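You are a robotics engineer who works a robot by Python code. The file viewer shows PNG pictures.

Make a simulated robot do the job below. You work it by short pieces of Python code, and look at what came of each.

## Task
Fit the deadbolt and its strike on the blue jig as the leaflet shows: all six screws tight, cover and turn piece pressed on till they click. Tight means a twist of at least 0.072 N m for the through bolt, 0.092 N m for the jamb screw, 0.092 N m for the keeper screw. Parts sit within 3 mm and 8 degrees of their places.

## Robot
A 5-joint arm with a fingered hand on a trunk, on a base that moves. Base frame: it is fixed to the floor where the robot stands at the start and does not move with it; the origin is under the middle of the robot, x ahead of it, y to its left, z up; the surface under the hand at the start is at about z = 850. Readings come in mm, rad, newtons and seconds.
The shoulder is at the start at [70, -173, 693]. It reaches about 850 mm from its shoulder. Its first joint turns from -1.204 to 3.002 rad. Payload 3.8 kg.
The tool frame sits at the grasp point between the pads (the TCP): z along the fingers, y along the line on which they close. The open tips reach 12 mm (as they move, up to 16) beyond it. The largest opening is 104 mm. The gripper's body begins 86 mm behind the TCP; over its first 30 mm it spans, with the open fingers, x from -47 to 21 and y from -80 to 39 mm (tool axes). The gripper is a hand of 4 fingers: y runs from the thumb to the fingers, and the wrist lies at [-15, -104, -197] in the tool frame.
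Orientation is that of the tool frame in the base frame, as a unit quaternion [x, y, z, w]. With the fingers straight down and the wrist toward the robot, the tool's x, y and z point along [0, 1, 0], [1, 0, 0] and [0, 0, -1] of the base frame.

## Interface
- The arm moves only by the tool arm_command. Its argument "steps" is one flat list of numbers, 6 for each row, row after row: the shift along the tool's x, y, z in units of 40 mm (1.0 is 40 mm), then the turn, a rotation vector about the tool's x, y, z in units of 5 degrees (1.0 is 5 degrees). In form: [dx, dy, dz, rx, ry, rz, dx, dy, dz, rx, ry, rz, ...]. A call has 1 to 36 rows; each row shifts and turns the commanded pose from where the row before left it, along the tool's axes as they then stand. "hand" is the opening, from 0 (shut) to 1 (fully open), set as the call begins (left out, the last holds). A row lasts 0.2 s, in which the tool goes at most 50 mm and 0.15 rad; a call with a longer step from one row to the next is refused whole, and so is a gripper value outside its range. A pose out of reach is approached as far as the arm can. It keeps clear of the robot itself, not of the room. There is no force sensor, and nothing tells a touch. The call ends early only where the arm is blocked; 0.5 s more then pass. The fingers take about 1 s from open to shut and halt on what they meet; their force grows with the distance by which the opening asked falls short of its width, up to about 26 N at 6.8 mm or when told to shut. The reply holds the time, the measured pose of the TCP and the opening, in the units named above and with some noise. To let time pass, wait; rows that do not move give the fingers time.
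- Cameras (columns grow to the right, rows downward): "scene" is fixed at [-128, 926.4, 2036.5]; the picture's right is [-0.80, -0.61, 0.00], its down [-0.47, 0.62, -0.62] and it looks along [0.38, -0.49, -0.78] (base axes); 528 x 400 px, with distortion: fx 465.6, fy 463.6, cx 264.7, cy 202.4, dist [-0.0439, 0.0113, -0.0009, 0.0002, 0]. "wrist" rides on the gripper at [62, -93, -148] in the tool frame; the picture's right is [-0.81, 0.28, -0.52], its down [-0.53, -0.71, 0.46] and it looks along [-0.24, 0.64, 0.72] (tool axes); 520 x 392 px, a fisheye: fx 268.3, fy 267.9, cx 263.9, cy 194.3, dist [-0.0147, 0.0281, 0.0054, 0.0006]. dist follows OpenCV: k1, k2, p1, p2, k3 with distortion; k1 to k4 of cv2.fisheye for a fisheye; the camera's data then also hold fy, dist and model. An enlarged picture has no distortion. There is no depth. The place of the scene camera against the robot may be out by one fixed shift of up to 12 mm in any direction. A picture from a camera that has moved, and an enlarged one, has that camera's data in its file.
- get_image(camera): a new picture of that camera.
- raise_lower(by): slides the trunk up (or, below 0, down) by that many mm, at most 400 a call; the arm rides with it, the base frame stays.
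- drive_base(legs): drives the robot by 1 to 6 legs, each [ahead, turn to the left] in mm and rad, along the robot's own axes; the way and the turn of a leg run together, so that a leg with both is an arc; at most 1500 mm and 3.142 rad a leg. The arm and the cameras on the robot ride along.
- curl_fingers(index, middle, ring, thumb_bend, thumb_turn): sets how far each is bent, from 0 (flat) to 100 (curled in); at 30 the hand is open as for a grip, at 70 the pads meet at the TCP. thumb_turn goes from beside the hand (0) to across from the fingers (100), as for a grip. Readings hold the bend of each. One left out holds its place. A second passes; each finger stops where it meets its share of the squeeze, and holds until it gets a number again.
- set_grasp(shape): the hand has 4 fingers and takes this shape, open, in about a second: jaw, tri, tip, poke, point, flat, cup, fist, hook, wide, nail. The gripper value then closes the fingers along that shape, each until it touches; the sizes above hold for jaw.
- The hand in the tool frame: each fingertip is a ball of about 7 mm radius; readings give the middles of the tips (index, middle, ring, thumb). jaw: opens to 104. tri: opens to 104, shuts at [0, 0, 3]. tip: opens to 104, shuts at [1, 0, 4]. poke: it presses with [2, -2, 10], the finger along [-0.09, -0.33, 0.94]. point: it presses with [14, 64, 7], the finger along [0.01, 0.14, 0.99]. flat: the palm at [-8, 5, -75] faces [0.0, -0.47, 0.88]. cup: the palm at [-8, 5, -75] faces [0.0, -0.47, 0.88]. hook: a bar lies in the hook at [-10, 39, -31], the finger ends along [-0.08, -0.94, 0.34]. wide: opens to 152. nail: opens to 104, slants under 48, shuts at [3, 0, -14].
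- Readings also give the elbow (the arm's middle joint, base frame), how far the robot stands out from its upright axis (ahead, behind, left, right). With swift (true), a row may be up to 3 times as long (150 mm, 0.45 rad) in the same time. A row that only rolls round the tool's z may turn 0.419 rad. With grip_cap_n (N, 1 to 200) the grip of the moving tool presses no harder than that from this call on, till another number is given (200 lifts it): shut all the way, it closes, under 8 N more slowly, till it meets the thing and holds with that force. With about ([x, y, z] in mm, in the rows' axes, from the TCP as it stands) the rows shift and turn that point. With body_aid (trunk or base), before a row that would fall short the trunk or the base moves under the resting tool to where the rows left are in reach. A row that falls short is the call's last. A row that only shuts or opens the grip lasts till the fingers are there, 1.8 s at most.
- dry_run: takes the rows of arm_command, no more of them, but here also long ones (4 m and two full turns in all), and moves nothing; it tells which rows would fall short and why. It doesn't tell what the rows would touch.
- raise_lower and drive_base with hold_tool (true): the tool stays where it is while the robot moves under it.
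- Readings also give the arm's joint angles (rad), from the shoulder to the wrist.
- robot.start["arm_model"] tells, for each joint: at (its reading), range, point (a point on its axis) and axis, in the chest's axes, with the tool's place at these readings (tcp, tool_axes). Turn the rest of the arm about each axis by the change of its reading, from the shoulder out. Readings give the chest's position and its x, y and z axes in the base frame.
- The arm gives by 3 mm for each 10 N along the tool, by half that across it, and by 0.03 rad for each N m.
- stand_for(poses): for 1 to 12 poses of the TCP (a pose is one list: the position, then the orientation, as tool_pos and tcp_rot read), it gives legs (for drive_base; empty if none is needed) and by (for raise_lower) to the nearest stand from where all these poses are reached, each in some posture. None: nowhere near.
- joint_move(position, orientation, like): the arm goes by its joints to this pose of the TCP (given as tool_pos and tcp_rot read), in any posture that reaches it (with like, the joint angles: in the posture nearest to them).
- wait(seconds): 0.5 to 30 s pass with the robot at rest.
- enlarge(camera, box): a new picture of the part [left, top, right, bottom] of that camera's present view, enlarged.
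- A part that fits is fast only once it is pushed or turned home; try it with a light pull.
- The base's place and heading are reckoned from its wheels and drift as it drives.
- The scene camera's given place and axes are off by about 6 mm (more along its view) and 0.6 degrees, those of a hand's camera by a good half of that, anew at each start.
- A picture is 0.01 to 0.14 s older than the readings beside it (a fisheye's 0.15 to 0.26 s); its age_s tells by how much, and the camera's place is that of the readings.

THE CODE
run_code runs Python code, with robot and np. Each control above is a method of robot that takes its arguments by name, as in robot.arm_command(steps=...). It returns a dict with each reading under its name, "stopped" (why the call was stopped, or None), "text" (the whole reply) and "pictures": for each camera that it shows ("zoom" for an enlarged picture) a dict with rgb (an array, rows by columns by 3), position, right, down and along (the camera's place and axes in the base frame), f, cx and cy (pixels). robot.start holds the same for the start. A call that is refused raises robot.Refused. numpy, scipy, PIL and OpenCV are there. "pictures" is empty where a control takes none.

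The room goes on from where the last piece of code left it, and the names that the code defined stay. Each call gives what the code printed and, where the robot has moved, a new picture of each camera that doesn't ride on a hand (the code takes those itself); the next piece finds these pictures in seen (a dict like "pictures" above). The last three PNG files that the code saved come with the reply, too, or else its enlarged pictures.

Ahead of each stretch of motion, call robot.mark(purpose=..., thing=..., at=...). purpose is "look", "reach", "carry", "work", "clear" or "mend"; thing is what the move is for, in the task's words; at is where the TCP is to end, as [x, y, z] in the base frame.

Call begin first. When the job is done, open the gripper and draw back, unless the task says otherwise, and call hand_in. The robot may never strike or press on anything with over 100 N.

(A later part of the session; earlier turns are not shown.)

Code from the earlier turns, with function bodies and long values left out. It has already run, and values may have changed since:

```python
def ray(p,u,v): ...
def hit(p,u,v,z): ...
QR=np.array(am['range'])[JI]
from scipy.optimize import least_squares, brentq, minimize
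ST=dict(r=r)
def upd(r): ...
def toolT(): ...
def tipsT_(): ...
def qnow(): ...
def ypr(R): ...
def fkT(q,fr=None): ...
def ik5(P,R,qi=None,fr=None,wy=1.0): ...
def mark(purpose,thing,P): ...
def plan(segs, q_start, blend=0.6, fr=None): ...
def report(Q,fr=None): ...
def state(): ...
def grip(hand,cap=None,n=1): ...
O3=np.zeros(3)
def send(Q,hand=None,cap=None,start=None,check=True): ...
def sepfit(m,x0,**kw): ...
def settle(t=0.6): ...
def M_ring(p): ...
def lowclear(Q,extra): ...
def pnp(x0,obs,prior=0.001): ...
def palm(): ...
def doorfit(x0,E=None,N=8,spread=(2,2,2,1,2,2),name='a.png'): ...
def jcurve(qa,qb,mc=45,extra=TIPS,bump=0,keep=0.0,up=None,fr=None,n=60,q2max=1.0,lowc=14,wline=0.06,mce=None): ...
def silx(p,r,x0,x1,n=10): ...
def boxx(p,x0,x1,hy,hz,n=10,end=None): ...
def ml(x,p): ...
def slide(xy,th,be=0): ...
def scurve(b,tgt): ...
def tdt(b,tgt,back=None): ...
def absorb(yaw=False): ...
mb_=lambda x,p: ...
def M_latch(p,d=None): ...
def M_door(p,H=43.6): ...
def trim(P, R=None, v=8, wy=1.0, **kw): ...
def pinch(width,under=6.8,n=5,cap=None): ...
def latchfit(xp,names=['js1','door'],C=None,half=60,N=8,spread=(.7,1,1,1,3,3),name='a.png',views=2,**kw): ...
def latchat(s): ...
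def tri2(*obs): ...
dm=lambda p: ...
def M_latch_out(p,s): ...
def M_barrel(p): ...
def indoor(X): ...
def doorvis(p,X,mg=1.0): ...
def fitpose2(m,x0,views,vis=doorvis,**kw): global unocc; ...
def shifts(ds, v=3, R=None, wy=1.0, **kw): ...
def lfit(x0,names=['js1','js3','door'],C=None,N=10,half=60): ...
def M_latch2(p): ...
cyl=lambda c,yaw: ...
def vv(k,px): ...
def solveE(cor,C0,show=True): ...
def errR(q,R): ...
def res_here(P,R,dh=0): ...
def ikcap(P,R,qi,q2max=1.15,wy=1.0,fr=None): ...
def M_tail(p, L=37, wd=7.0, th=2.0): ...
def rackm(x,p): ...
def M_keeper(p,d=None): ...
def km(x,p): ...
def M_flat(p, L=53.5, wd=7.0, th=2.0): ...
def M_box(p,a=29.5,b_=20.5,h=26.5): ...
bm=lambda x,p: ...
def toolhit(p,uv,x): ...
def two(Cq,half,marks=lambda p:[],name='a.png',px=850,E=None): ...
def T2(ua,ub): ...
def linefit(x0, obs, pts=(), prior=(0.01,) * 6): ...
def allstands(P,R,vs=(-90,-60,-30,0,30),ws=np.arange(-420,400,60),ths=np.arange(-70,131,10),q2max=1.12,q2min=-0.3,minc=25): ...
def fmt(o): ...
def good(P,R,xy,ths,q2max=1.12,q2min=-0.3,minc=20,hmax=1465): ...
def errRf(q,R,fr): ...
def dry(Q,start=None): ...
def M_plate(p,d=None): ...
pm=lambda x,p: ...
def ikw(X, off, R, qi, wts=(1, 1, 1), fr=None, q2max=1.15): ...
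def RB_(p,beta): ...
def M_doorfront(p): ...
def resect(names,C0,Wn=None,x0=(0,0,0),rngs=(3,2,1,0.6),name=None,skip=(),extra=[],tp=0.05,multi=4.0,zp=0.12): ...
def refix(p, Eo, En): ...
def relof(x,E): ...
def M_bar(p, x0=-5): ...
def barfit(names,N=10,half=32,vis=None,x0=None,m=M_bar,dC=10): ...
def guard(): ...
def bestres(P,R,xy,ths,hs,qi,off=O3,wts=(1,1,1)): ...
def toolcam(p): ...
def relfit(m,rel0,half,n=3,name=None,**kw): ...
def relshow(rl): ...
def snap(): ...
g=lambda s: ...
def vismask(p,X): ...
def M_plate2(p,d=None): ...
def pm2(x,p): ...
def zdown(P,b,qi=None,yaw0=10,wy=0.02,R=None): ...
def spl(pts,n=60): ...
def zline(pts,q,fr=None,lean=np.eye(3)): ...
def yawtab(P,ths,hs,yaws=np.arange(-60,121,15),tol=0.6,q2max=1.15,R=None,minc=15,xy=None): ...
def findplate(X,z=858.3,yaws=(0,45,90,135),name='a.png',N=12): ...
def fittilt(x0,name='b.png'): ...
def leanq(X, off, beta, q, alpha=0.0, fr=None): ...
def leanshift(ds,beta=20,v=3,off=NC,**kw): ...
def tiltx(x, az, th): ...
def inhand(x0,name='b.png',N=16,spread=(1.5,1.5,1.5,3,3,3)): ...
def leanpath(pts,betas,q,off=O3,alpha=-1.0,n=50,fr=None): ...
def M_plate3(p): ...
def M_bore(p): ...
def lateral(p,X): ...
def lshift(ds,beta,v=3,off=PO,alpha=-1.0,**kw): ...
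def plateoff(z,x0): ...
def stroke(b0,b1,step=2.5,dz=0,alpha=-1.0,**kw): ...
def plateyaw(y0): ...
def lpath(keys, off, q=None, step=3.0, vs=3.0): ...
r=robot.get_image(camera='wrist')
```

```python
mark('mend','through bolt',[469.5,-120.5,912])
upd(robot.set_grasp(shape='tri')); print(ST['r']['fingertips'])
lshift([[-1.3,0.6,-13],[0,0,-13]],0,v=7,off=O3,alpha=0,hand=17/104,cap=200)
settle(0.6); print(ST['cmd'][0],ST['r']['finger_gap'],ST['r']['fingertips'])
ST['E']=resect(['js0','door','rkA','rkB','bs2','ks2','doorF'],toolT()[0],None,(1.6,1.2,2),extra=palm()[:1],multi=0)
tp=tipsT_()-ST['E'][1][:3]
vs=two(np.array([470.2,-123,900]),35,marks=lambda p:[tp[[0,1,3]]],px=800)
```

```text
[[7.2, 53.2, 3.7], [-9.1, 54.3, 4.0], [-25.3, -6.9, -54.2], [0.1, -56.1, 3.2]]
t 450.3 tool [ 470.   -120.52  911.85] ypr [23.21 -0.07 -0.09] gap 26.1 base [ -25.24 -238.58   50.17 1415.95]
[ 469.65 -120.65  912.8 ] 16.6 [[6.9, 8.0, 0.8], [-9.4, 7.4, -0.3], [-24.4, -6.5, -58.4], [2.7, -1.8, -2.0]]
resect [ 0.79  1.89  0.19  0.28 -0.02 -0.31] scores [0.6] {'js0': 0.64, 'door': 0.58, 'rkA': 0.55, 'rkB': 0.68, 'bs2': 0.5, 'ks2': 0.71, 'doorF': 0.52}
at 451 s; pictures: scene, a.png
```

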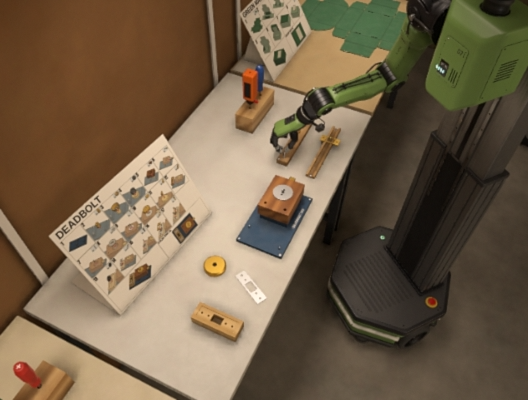

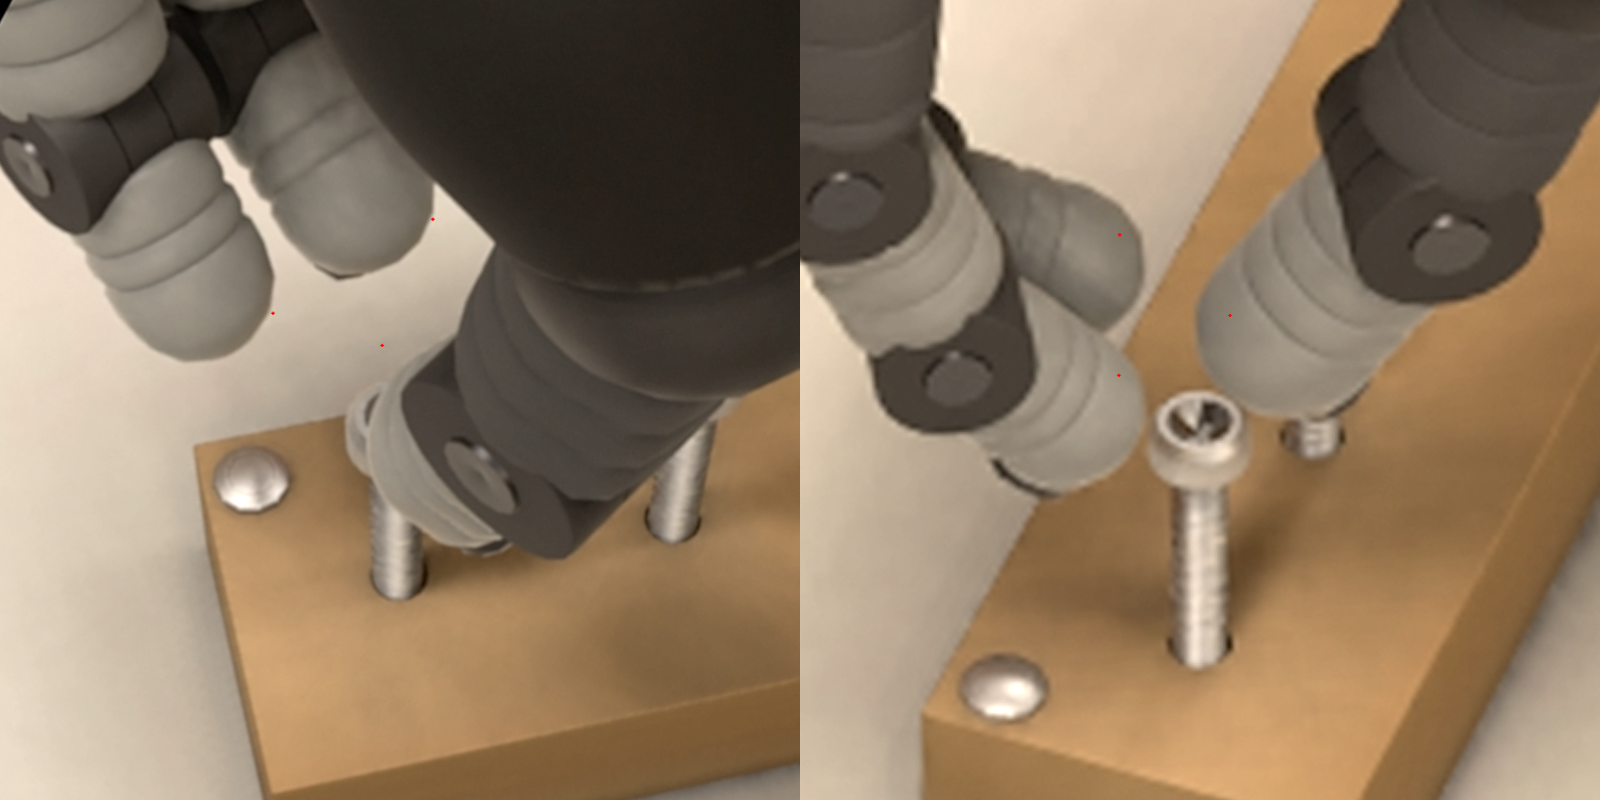

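```python
va,vb=vs
P,R=toolT(); E=ST['E'][1]; Pt=P-E[:3]
I,e=tri2((va,(190,277)),(vb,(264,413))); print('index',I.round(2),np.round(e,2),((I-Pt)@R).round(1))
M,e=tri2((va,(350,193)),(vb,(262,255))); print('middle',M.round(2),np.round(e,2),((M-Pt)@R).round(1))
Th,e=tri2((va,(468,452)),(vb,(480,335))); print('thumb',Th.round(2),np.round(e,2),((Th-Pt)@R).round(1))
Hb,e=tri2((va,(398,578)),(vb,(400,648))); print('hole',Hb.round(2),np.round(e,2),((Hb-Pt)@R).round(1))
print(Pt,ST['r']['bend'])
upd(robot.wait(seconds=0.5)); print(ST['r']['finger_gap'],ST['r']['fingertips'],ST['r']['bend']); state()
```

```text
index [ 476.92 -106.41  912.43] [0.96 0.96] [11.7 13.4 -0.6]
middle [ 482.41 -121.58  914.48] [0.15 0.15] [-4.4 12.5 -2.6]
thumb [ 463.04 -127.44  904.26] [1.96 1.96] [-2.2 -7.6  7.6]
hole [ 470.1  -122.82  869.16] [0.02 0.02] [-0.7  0.7 42.7]
[ 469.209 -122.412  911.862] [71.0, 71.0, 97.0, 81.0, 100.0]
14.4 [[9.0, 14.9, 3.6], [-9.0, 14.5, 3.3], [-25.0, -7.0, -55.5], [-0.7, -15.5, 1.7]] [64.0, 64.0, 95.0, 65.0, 100.0]
t 451.5 tool [ 470.1  -120.54  912.15] ypr [23.21 -0.07 -0.09] gap 14.4 base [ -25.24 -238.58   50.17 1415.95]
at 451 s; pictures: scene
```

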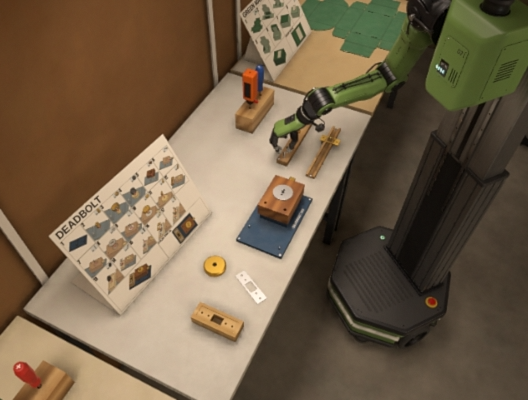

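```python
ST['E']=resect(['js0','door','rkA','rkB','bs2','ks2','doorF'],toolT()[0],None,(1.6,1.2,2),extra=palm()[:1],multi=0)
tp=tipsT_()-ST['E'][1][:3]
vs=two(np.array([470.2,-123,900]),35,marks=lambda p:[tp[[0,1,3]]],px=800)
```

```text
resect [ 0.77  1.5   1.27  0.13 -0.09 -0.13] scores [0.39] {'js0': 0.57, 'door': 0.58, 'rkA': 0.17, 'rkB': 0.09, 'bs2': 0.35, 'ks2': 0.45, 'doorF': 0.55}
at 451 s; pictures: a.png
```

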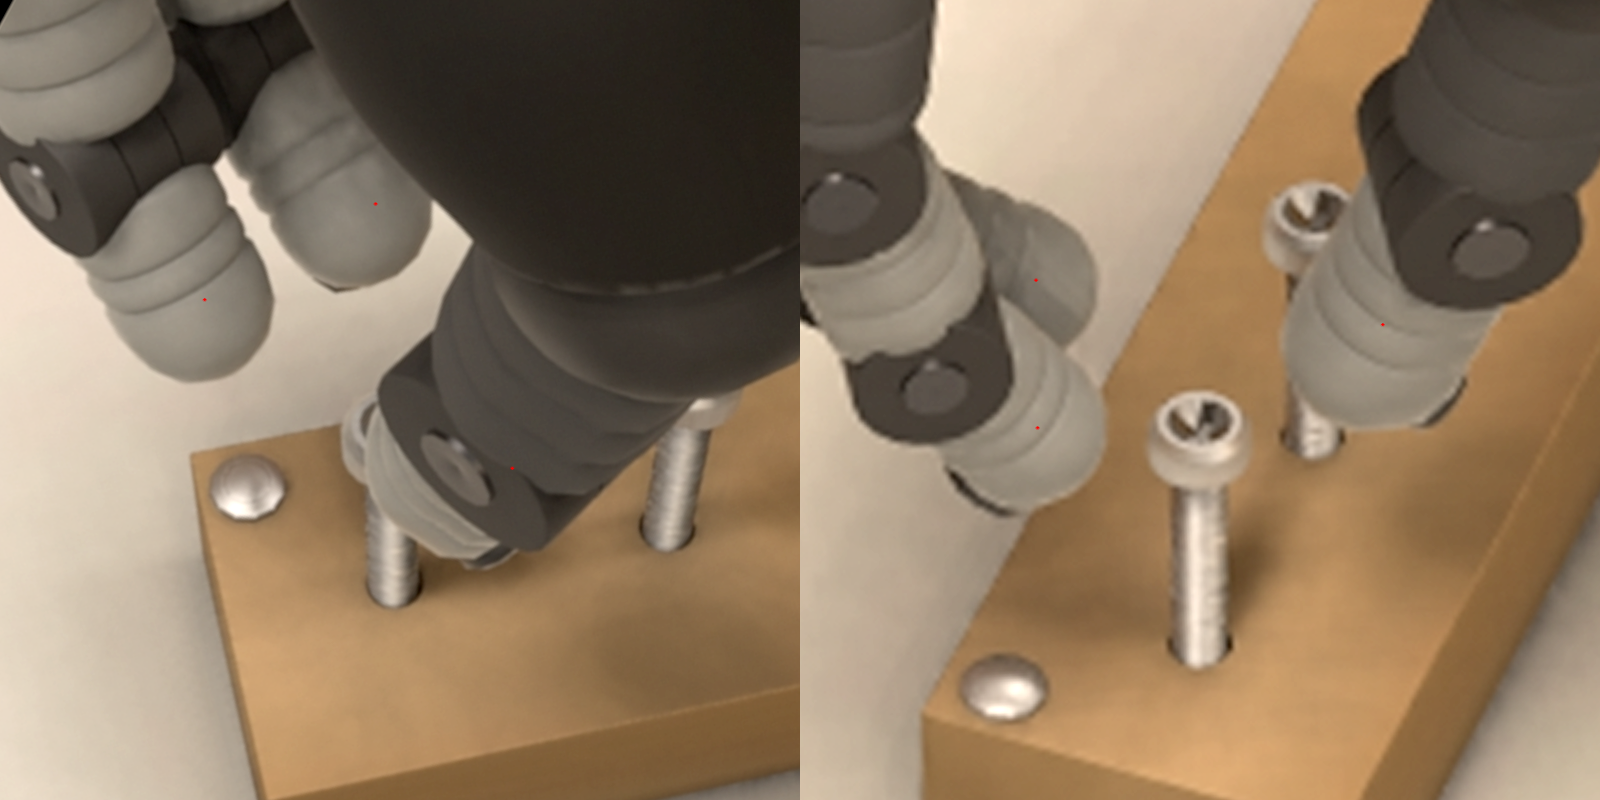

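```python
def anchor(p,uv,X):
    o=dict(p); d=ray(p,*uv); v=np.asarray(X,float)-p['position']; o['position']=p['position']+(v-(v@d)*d); return o
va,vb=vs
HOLE1=hit(vb,400,648,869.3); print(HOLE1)
va=anchor(va,(393,586),HOLE1)
R=toolT()[1]; Hd=np.array([HOLE1[0],HOLE1[1],895.4])
for nm,a,b in (('index',(190,297),(225,432)),('middle',(350,207),(218,280)),('thumb',(462,462),(563,347))):
    X,e=tri2((va,a),(vb,b)); print(nm,X.round(2),np.round(e,2),((X-Hd)@R).round(1))
print(ST['cmd'][0])
```

```text
[ 470.03  -122.684  869.3  ]
index [ 480.46 -107.19  907.27] [0.24 0.24] [ 10.1  15.7 -11.9]
middle [ 487.   -122.98  908.25] [0.38 0.38] [ -7.   15.5 -12.9]
thumb [ 456.22 -125.15  910.17] [0.65 0.65] [  3.2 -13.7 -14.7]
[ 469.65 -120.65  912.8 ]
at 451 s; pictures: none, as the robot has not moved
```

```python
mark('reach','through bolt',[468,-123,899.7])
Pc,Rc_=ST['cmd']
send(lpath([(None,0,0),(Pc+[-1.7,-2.4,-6],0,-3),(Pc+[-1.7,-2.4,-13.1],0,-3)],O3,vs=4)); settle(0.5)
print(ST['r']['fingertips'])
tp=tipsT_()-ST['E'][1][:3]
vs=two(np.array([470.2,-123,890]),30,marks=lambda p:[tp[[0,1,3]]],px=800)
```

```text
yaw -> 28.1
t 452.7 tool [ 467.98 -122.47  898.15] ypr [28.18  2.62  1.62] gap 15.1 base [ -25.18 -238.8    50.17 1415.95]
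[[9.0, 14.9, 3.6], [-9.0, 14.5, 3.3], [-25.0, -7.0, -55.5], [-0.7, -15.5, 1.7]]
at 453 s; pictures: scene, a.png
```

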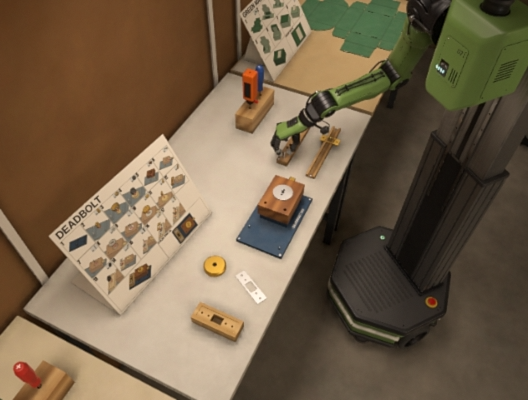

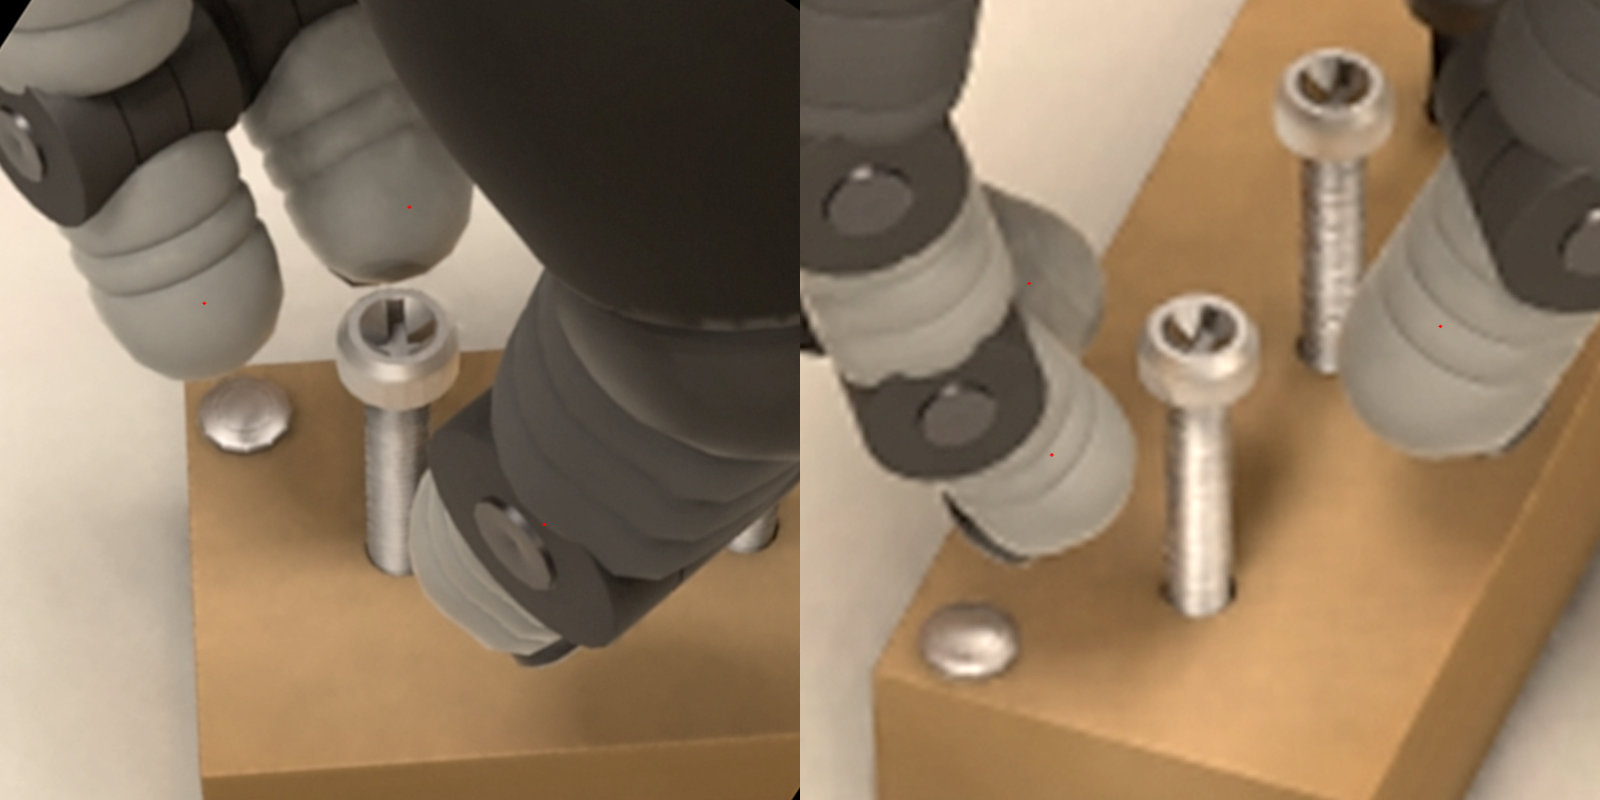

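```python
va,vb=vs
HT=hit(vb,399,322,898.6); print(HT)
va=anchor(va,(398,322),HT)
R=toolT()[1]; Hd=np.array([HT[0],HT[1],895.4])
for nm,a,b in (('index',(188,287),(243,460)),('middle',(378,192),(212,283)),('thumb',(520,540),(636,363))):
    X,e=tri2((va,a),(vb,b)); print(nm,X.round(2),np.round(e,2),((X-Hd)@R).round(1))
print(ST['cmd'][0])
```

```text
[ 470.089 -122.61   898.6  ]
index [ 476.73 -107.43  895.96] [0.13 0.13] [10.2 13.   0.2]
middle [ 484.82 -122.45  897.02] [0.45 0.45] [-6.8 13.1 -0.9]
thumb [ 453.88 -129.88  893.37] [0.02 0.02] [  1.2 -17.8   1.1]
[ 467.95 -123.05  899.7 ]
at 453 s; pictures: none, as the robot has not moved
```

```python
d=-1.9*R[:,0]+0.8*R[:,1]; d[2]=-0.2
lshift([d],0,v=1.2,off=O3,alpha=-3)
grip(0,cap=6); settle(0.5); print(ST['r']['finger_gap'],ST['r']['fingertips'],ST['r']['bend'])
vs=two(np.array([470.2,-123,890]),30,px=800)
```

```text
t 453.8 tool [ 469.32 -122.93  898.25] ypr [28.03  2.72  1.55] gap 15.1 base [ -25.18 -238.8    50.17 1415.95]
t 454.9 tool [ 468.77 -123.13  898.25] ypr [28.03  2.72  1.55] gap 0.0 base [ -24.48 -238.83   50.17 1415.05]
[[9.1, 7.1, 3.9], [-9.4, 7.7, 4.5], [-24.7, -7.1, -57.0], [-0.3, -7.2, 2.8]] [70.0, 70.0, 96.0, 70.0, 100.0]
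0.0 [[9.1, 7.1, 3.9], [-9.4, 7.7, 4.5], [-25.4, -7.2, -61.8], [0.1, -6.0, 2.7]] [70.0, 70.0, 99.0, 70.0, 100.0]
at 455 s; pictures: scene, a.png
```

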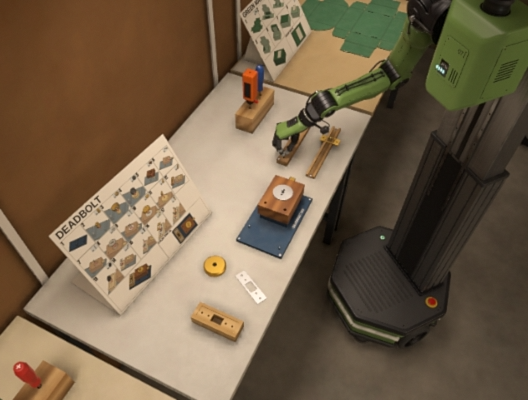

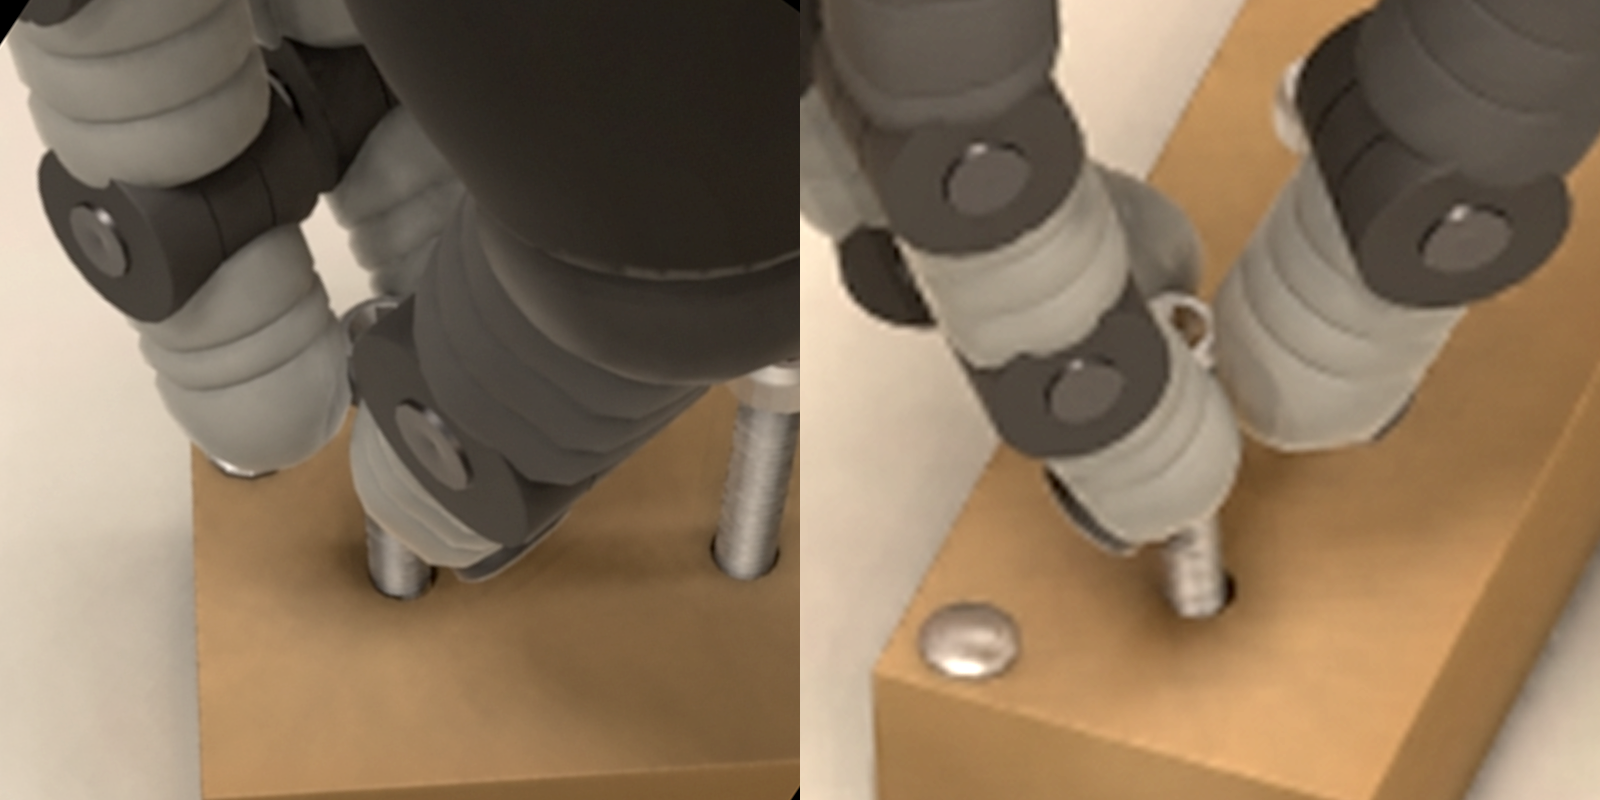

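```python
mark('carry','through bolt',[391.3,62,990])
d=-2.3*R[:,1]; d[2]=0
lshift([d,[0,0,9]],0,v=3,off=O3,alpha=-3)
print(ST['r']['finger_gap'],ST['r']['fingertips'],ST['r']['bend'])
vs=two(np.array([470.2,-123,890]),30,px=800)
```

```text
t 456.7 tool [ 466.57 -124.94  909.15] ypr [27.57  2.79  1.63] gap 0.0 base [ -24.07 -238.81   50.17 1415.05]
0.0 [[8.9, 9.1, 4.7], [-10.3, 7.5, 3.9], [-25.6, -4.4, -63.8], [-0.3, -3.7, 3.5]] [69.0, 70.0, 100.0, 70.0, 100.0]
at 457 s; pictures: scene, a.png
```

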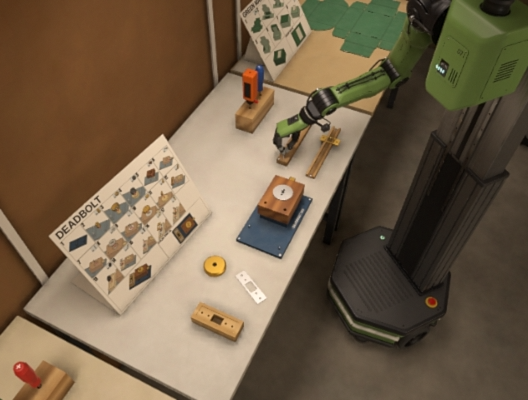

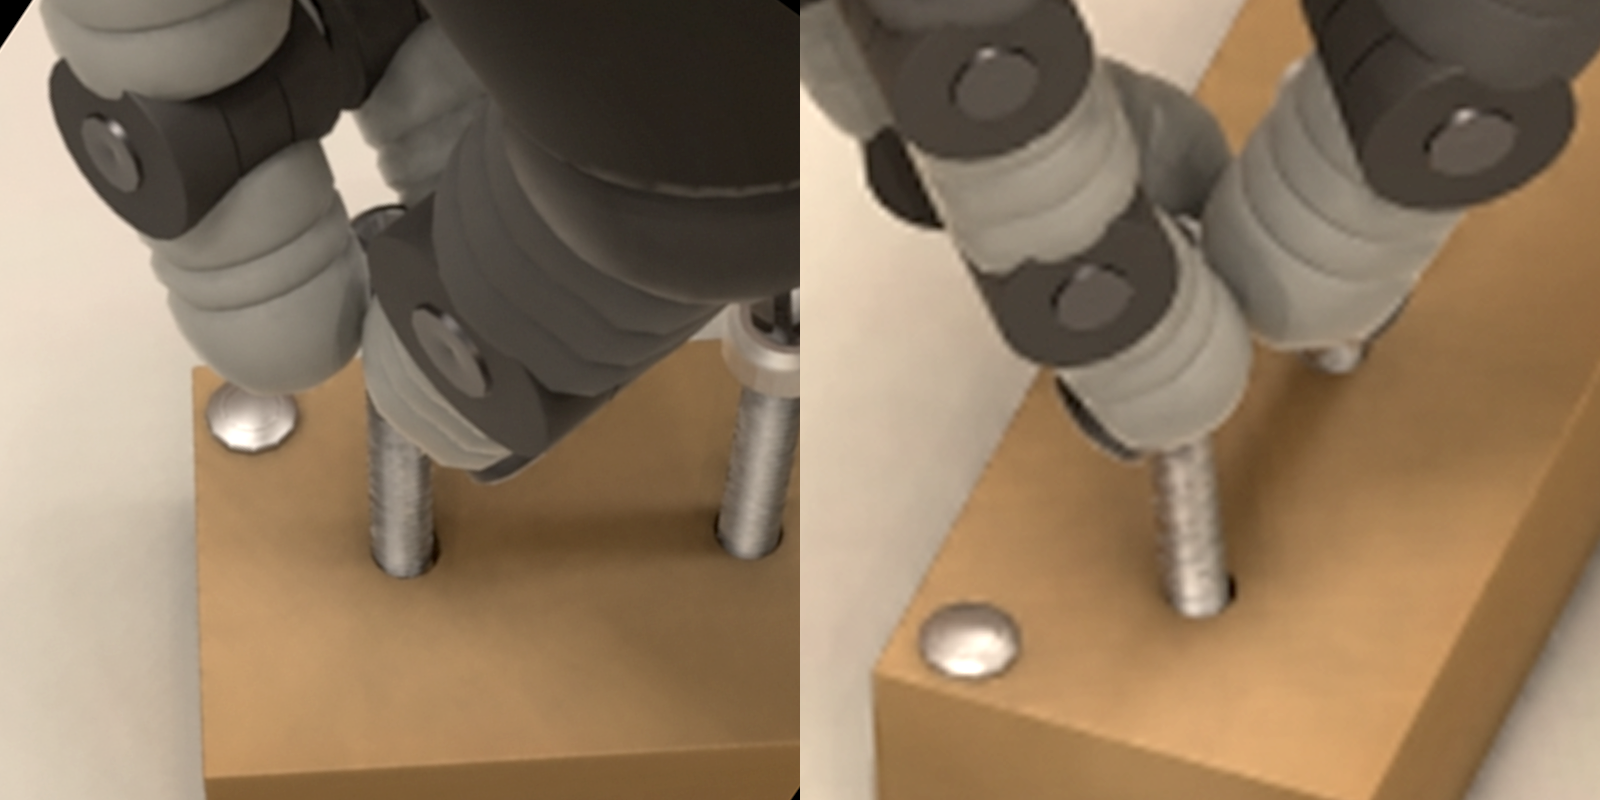

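```python
vs=two(np.array([471,-122,897]),22,px=800)
va,vb=vs; print(ST['r']['time_s'])
```

```text
456.7
at 457 s; pictures: a.png
```

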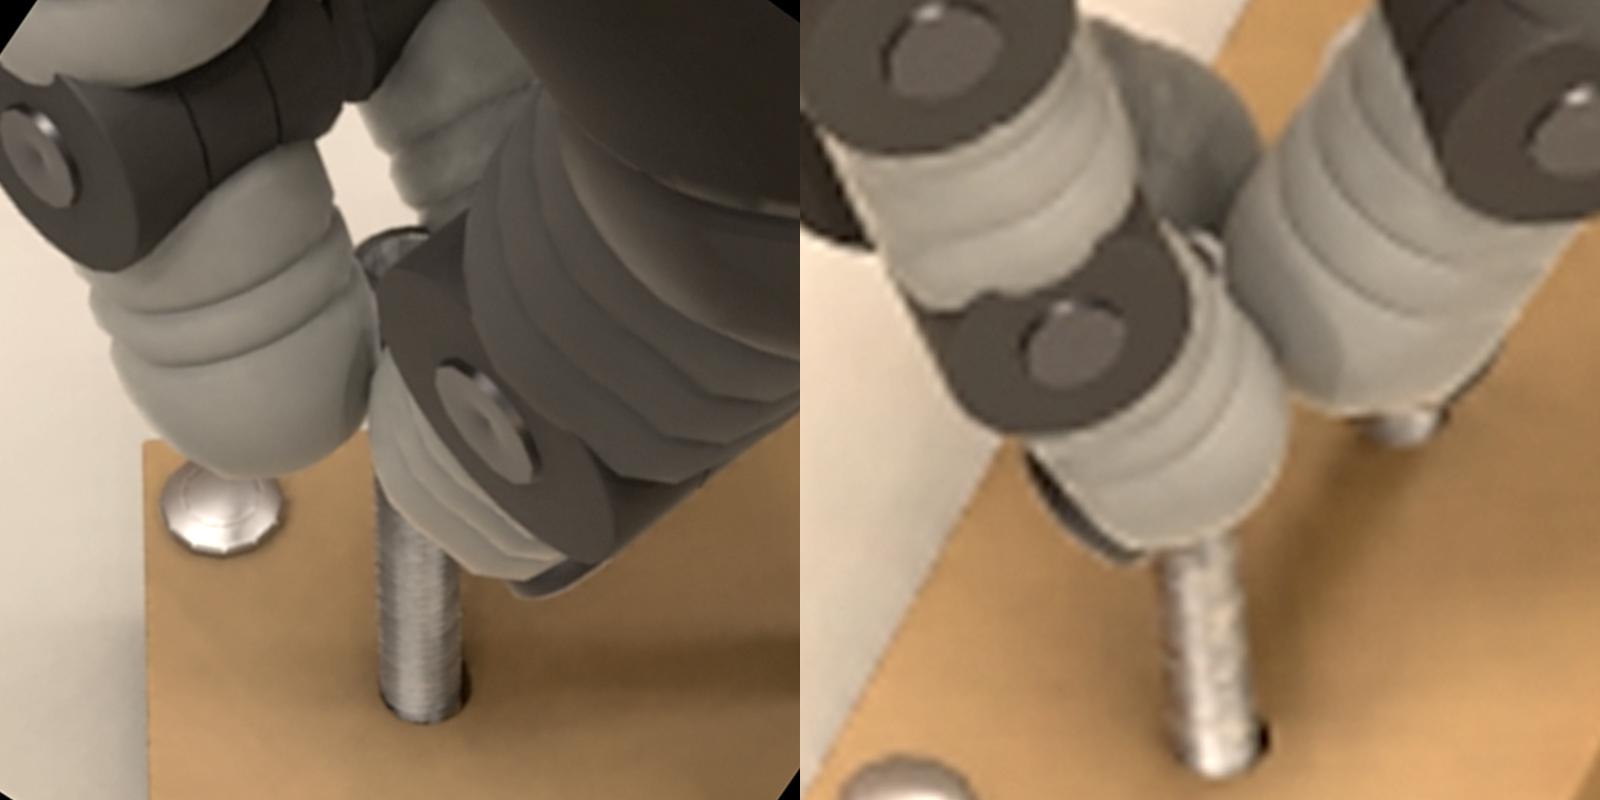

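```python
mark('mend','through bolt',ST['cmd'][0]-[0,0,9])
lshift([[0,0,-9.3]],0,v=5,off=O3,alpha=-3)
grip(9/104,cap=200); settle(0.6); print(ST['r']['finger_gap'],ST['r']['fingertips'])
vs=two(np.array([470.2,-123,890]),30,px=800)
```

```text
t 457.5 tool [ 465.03 -125.55  899.95] ypr [28.03  2.7   1.71] gap 0.0 base [ -24.81 -238.97   50.17 1415.05]
t 458.6 tool [ 467.22 -125.27  897.65] ypr [28.29  2.62  1.62] gap 9.8 base [ -24.42 -239.05   50.17 1414.35]
[[8.7, 14.4, 4.7], [-7.8, 13.7, 3.8], [-25.4, -6.9, -55.8], [0.1, -12.2, 3.2]] [64.0, 64.0, 95.0, 66.0, 100.0]
9.7 [[9.3, 12.2, 3.7], [-8.9, 11.9, 4.1], [-25.4, -6.9, -55.8], [0.1, -12.2, 3.2]]
at 459 s; pictures: scene, a.png
```

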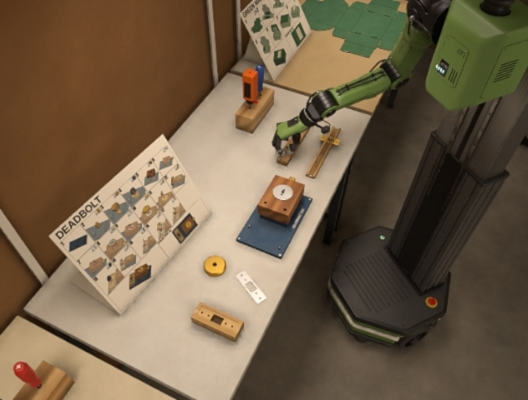

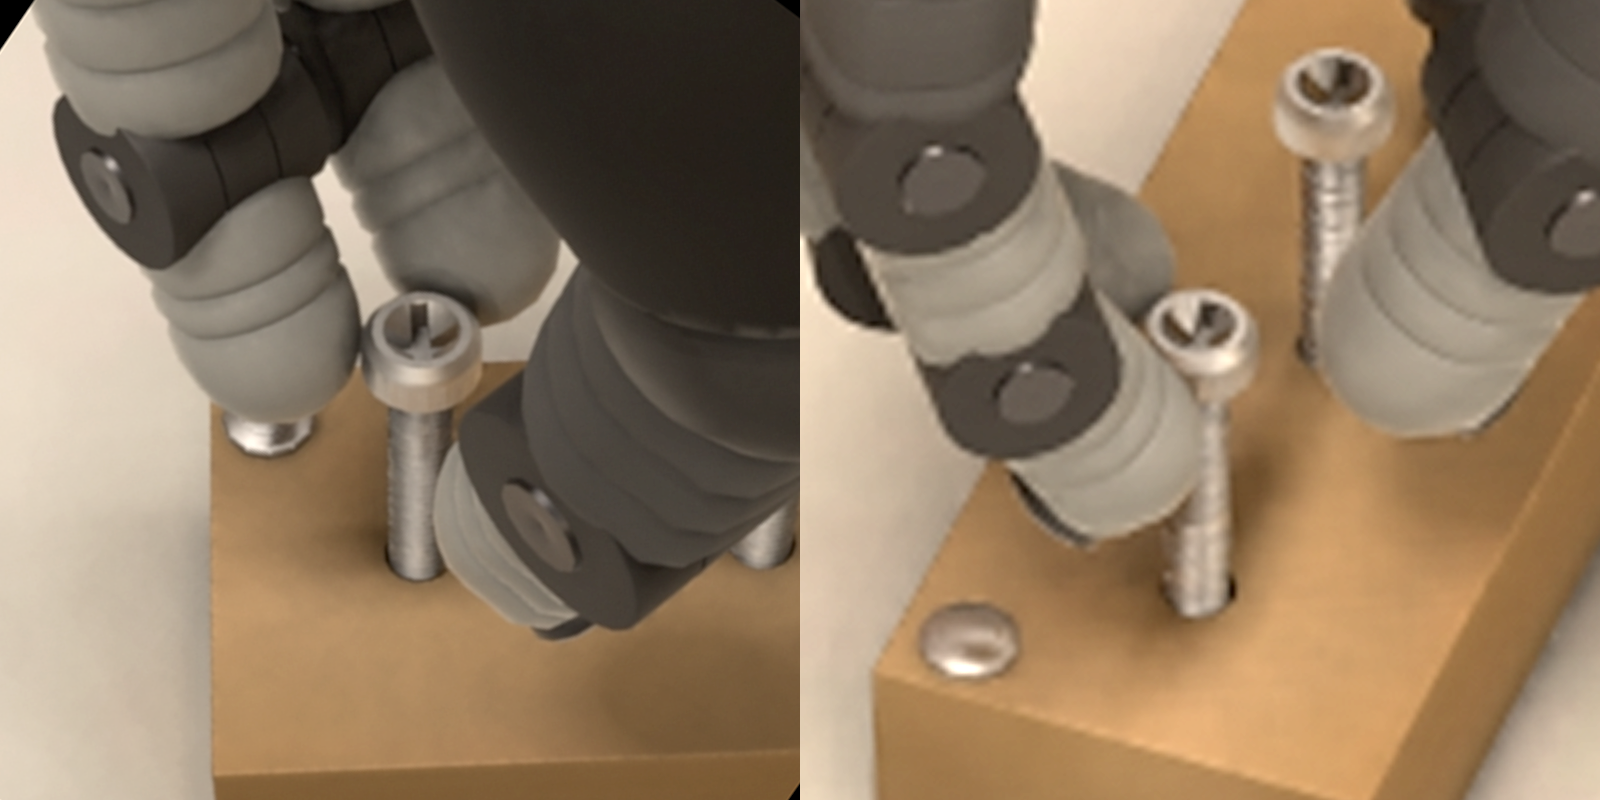

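```python
mark('reach','through bolt',ST['cmd'][0])
d=0.8*R[:,1]; d[2]=0.3
lshift([d],0,v=3,off=O3,alpha=-3,hand=0,cap=2.5)
for i in range(3):
    settle(0.7); print(ST['r']['time_s'],ST['r']['finger_gap'],ST['r']['fingertips'])
vs=two(np.array([470.2,-123,890]),30,px=800)
```

```text
t 459.9 tool [ 467.77 -125.07  898.95] ypr [28.03  2.79  1.64] gap 0.2 base [ -24.87 -239.27   50.17 1414.35]
460.6 0.4 [[9.0, 6.2, 3.8], [-8.8, 6.9, 3.6], [-25.1, -6.0, -59.1], [0.2, -8.1, 3.4]]
461.3 0.4 [[9.4, 5.4, 3.5], [-8.8, 6.9, 3.6], [-25.1, -6.0, -59.1], [0.2, -8.1, 3.4]]
462.0 0.4 [[9.4, 5.4, 3.5], [-8.8, 6.9, 3.6], [-25.1, -6.0, -59.1], [0.2, -8.1, 3.4]]
at 462 s; pictures: scene, a.png
```

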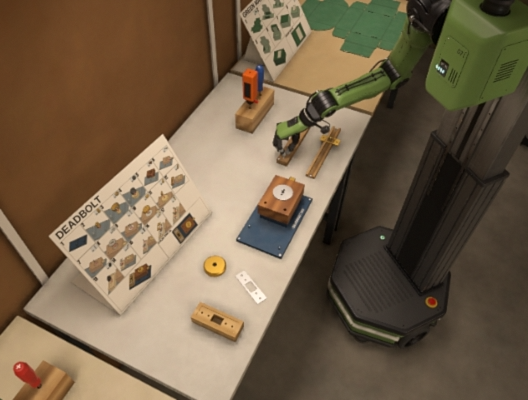

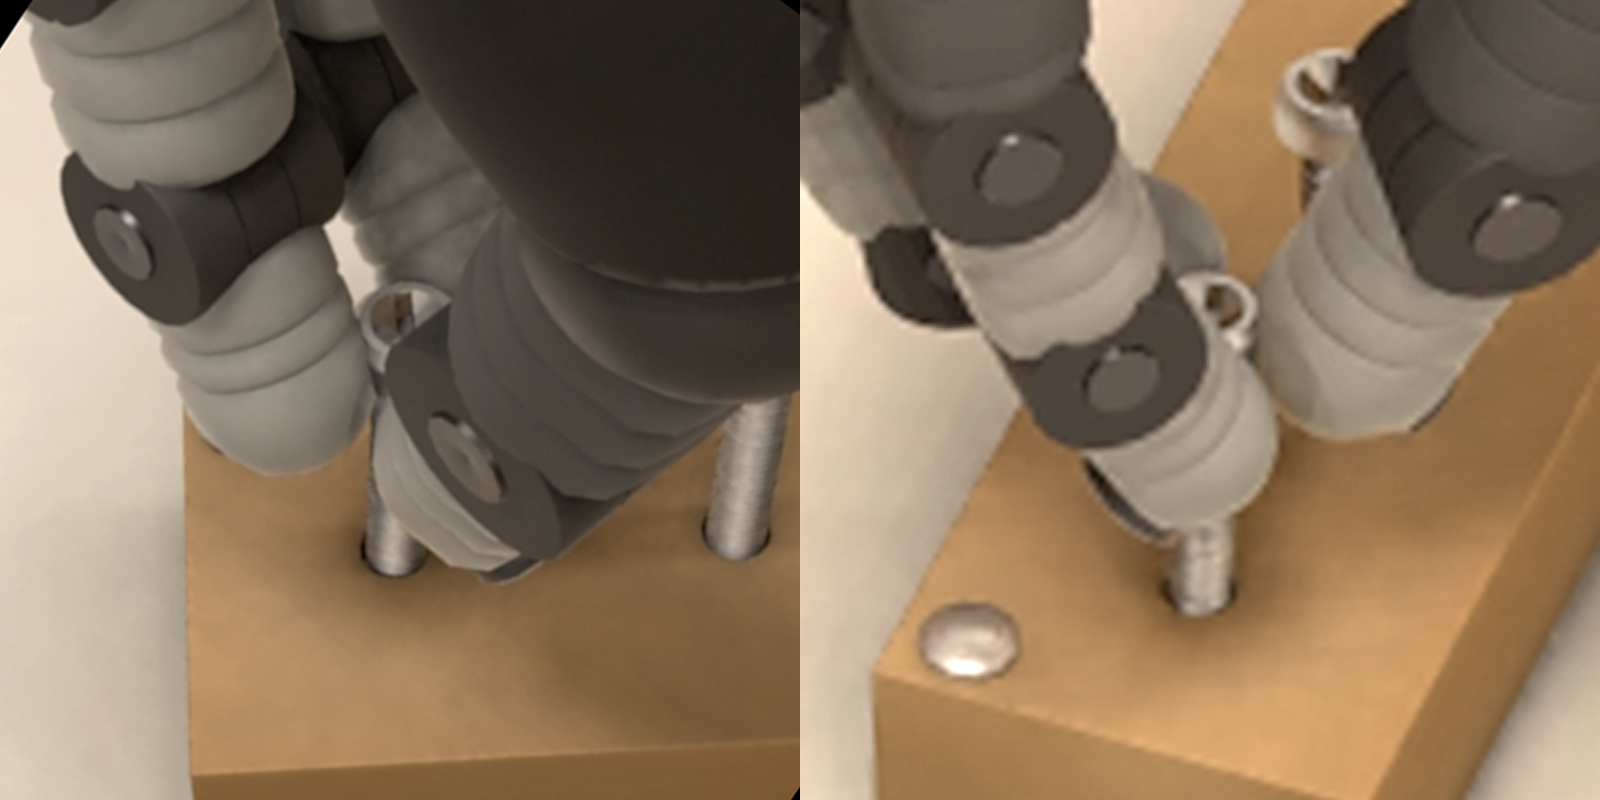

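```python
mark('carry','through bolt',[391.3,62,990])
lshift([[0,0,6],[0,0,16],[0,0,12]],0,v=6,off=O3,alpha=-3)
print(ST['r']['finger_gap'],ST['r']['fingertips'])
vs=two(np.array([470.2,-123,900]),40,px=800)
```

```text
t 463.5 tool [ 469.07 -125.23  932.75] ypr [25.36  2.83  1.57] gap 0.2 base [ -24.75 -239.19   50.17 1414.35]
0.2 [[9.4, 5.4, 3.5], [-8.8, 6.9, 3.6], [-25.1, -6.0, -59.1], [1.9, -8.1, 2.5]]
at 464 s; pictures: scene, a.png
```

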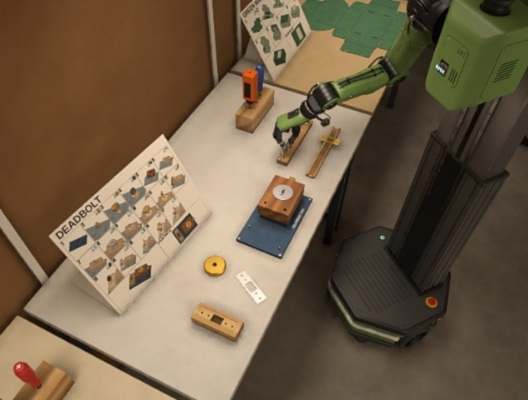

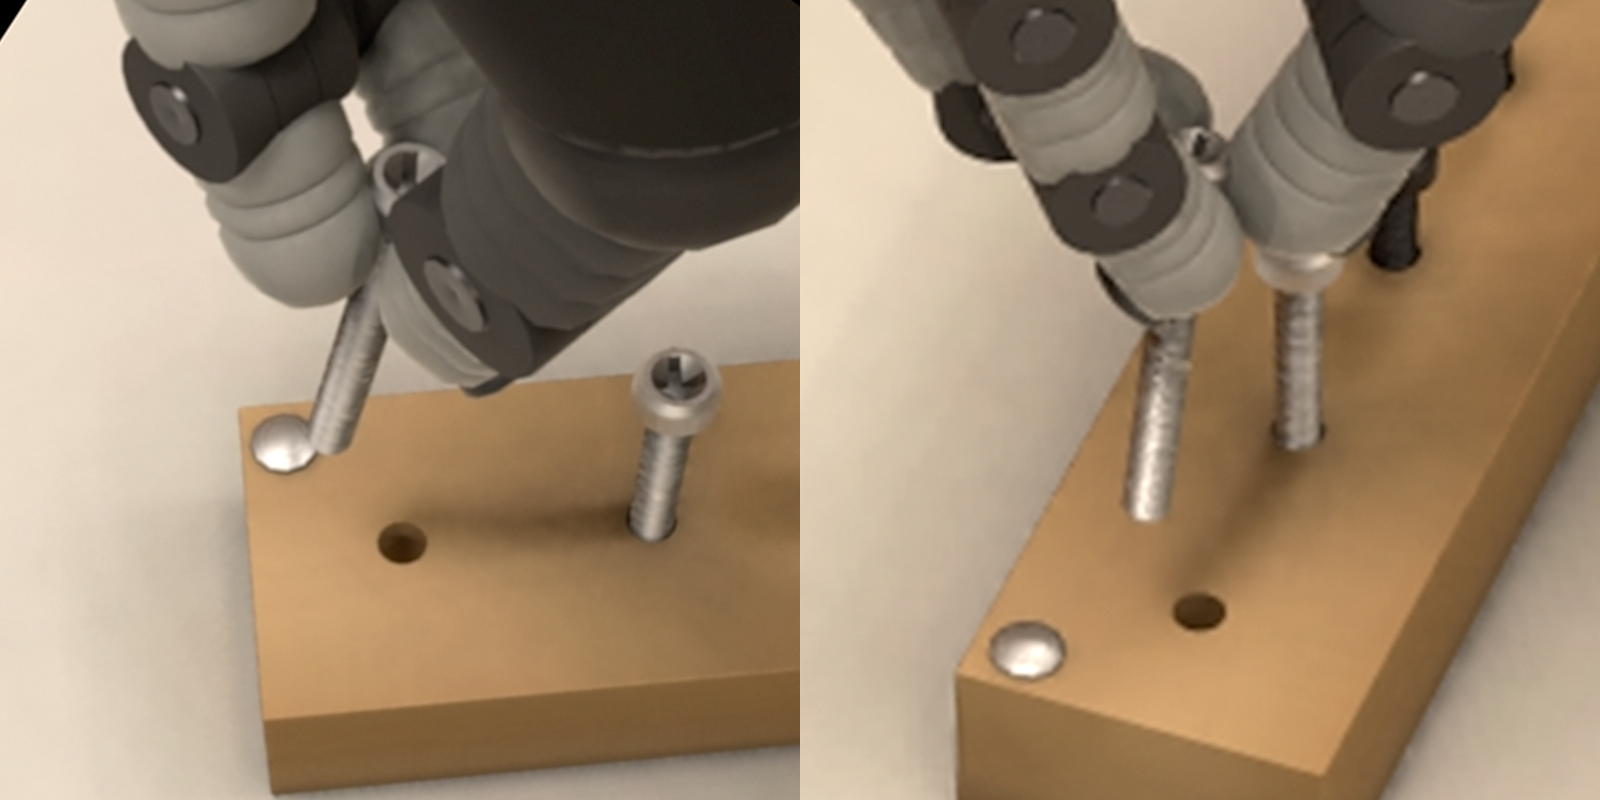

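```python
va,vb=vs
H1=hit(vb,399,611,869.3); print(H1); va=anchor(va,(402,543),H1)
Tp,e=tri2((va,(329,440)),(vb,(347,508))); print('tip',Tp.round(2),np.round(e,2))
Hd,e=tri2((va,(407,172)),(vb,(397,146))); print('head',Hd.round(2),np.round(e,2))
ax=Tp-Hd; print(np.linalg.norm(ax)); ax/=np.linalg.norm(ax); Pc,Rc_=ST['cmd']; print(ax,ax@Rc_,(Hd-Pc)@Rc_,(Tp-Pc)@Rc_)
q=ik5(Pc,Rc_,qnow())
def axq(X,off,a,q,fr=None,D=np.array([0,0,-1.])):
    # tool point off at X, tool direction a along D
    def f(q_):
        P,R=fkT(q_,fr); return np.r_[P+R@off-X,(R@a-D)*100,(q_-q)*0.02]
    return least_squares(f,q,bounds=(QR[:,0]+0.01,QR[:,1]-0.01)).x
a=ax@Rc_; off=(Tp-Pc)@Rc_
for w in (61.9,81.9):
  for z in (940,912):
    q2=axq(np.array([391,w,z]),off,a,q); P,R=fkT(q2); print(q2.round(2),P.round(1),ypr(R).round(1),(R@a).round(3))
```

```text
[ 470.423 -123.435  869.3  ]
tip [ 472.7  -116.1   889.49] [0.65 0.65]
head [ 470.67 -123.91  933.89] [0.26 0.26]
45.12625854420847
[ 0.045  0.173 -0.984] [0.137 0.063 0.989] [-0.014  2.712 -0.243] [ 6.177  5.568 44.365]
[ 0.12 -0.09  1.94 -1.47 -0.4 ] [390.1  59.3 985.1] [69.7  6.1 -6.1] [-0.  0. -1.]
[ 0.09 -0.08  1.87 -1.37 -0.4 ] [390.   59.4 957.1] [69.3  6.1 -6.2] [-0.  0. -1.]
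[ 0.17 -0.11  1.88 -1.46 -0.45] [390.2  79.3 985.1] [72.3  6.4 -5.8] [-0.  0. -1.]
[ 0.14 -0.11  1.81 -1.36 -0.44] [390.2  79.3 957.1] [71.8  6.3 -5.9] [-0.  0. -1.]
at 464 s; pictures: none, as the robot has not moved
```

```python
DOWN=np.array([0,0,-1.])
def axpath(pts,off,a,q,n=50,D0=None,D1=DOWN):
    P,R=fkT(q); D0=R@a if D0 is None else D0; W=spl([P+R@off]+list(pts),n); o=[]
    for X,t in zip(W,np.linspace(0,1,n+1)[1:]):
        s=min(t*1.3,1); s=s*s*(3-2*s); D=D0*(1-s)+D1*s; D/=np.linalg.norm(D); q=axq(X,off,a,q,D=D); o.append(q)
    return o
HA=np.array([391.23,61.9,933.8]); HB=np.array([390.57,81.9,933.8])
q=ik5(Pc,Rc_,qnow())
qs=axpath([[470,-108,922],[440,-25,970],[398,68,968],[390.8,81.5,950]],off,a,q)
qs2=axpath([HB+[0,0,6]],off,a,qs[-1],n=6)
Q=plan([(qs,28),(qs2,6)],q); report(Q)
mark('carry','through bolt',fkT(Q[-1])[0])
send(Q); print(ST['r']['finger_gap'],ST['r']['fingertips'])
vs=two(np.array([390.6,80,955]),40,px=800)
```

```text
rows 16 clear (140, 'table') end [389.8  79.3 984.9] [72.4   6.4  -5.83] [ 0.16 -0.11  1.88 -1.46 -0.45]
t 467.3 tool [389.95  78.82 984.45] ypr [72.31  6.38 -5.89] gap 0.0 base [ -24.87 -239.27   50.17 1414.35]
0.0 [[9.4, 5.4, 3.5], [-8.5, 5.3, 3.1], [-25.1, -6.0, -59.1], [0.3, -6.4, 3.7]]
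at 467 s; pictures: scene, a.png
```

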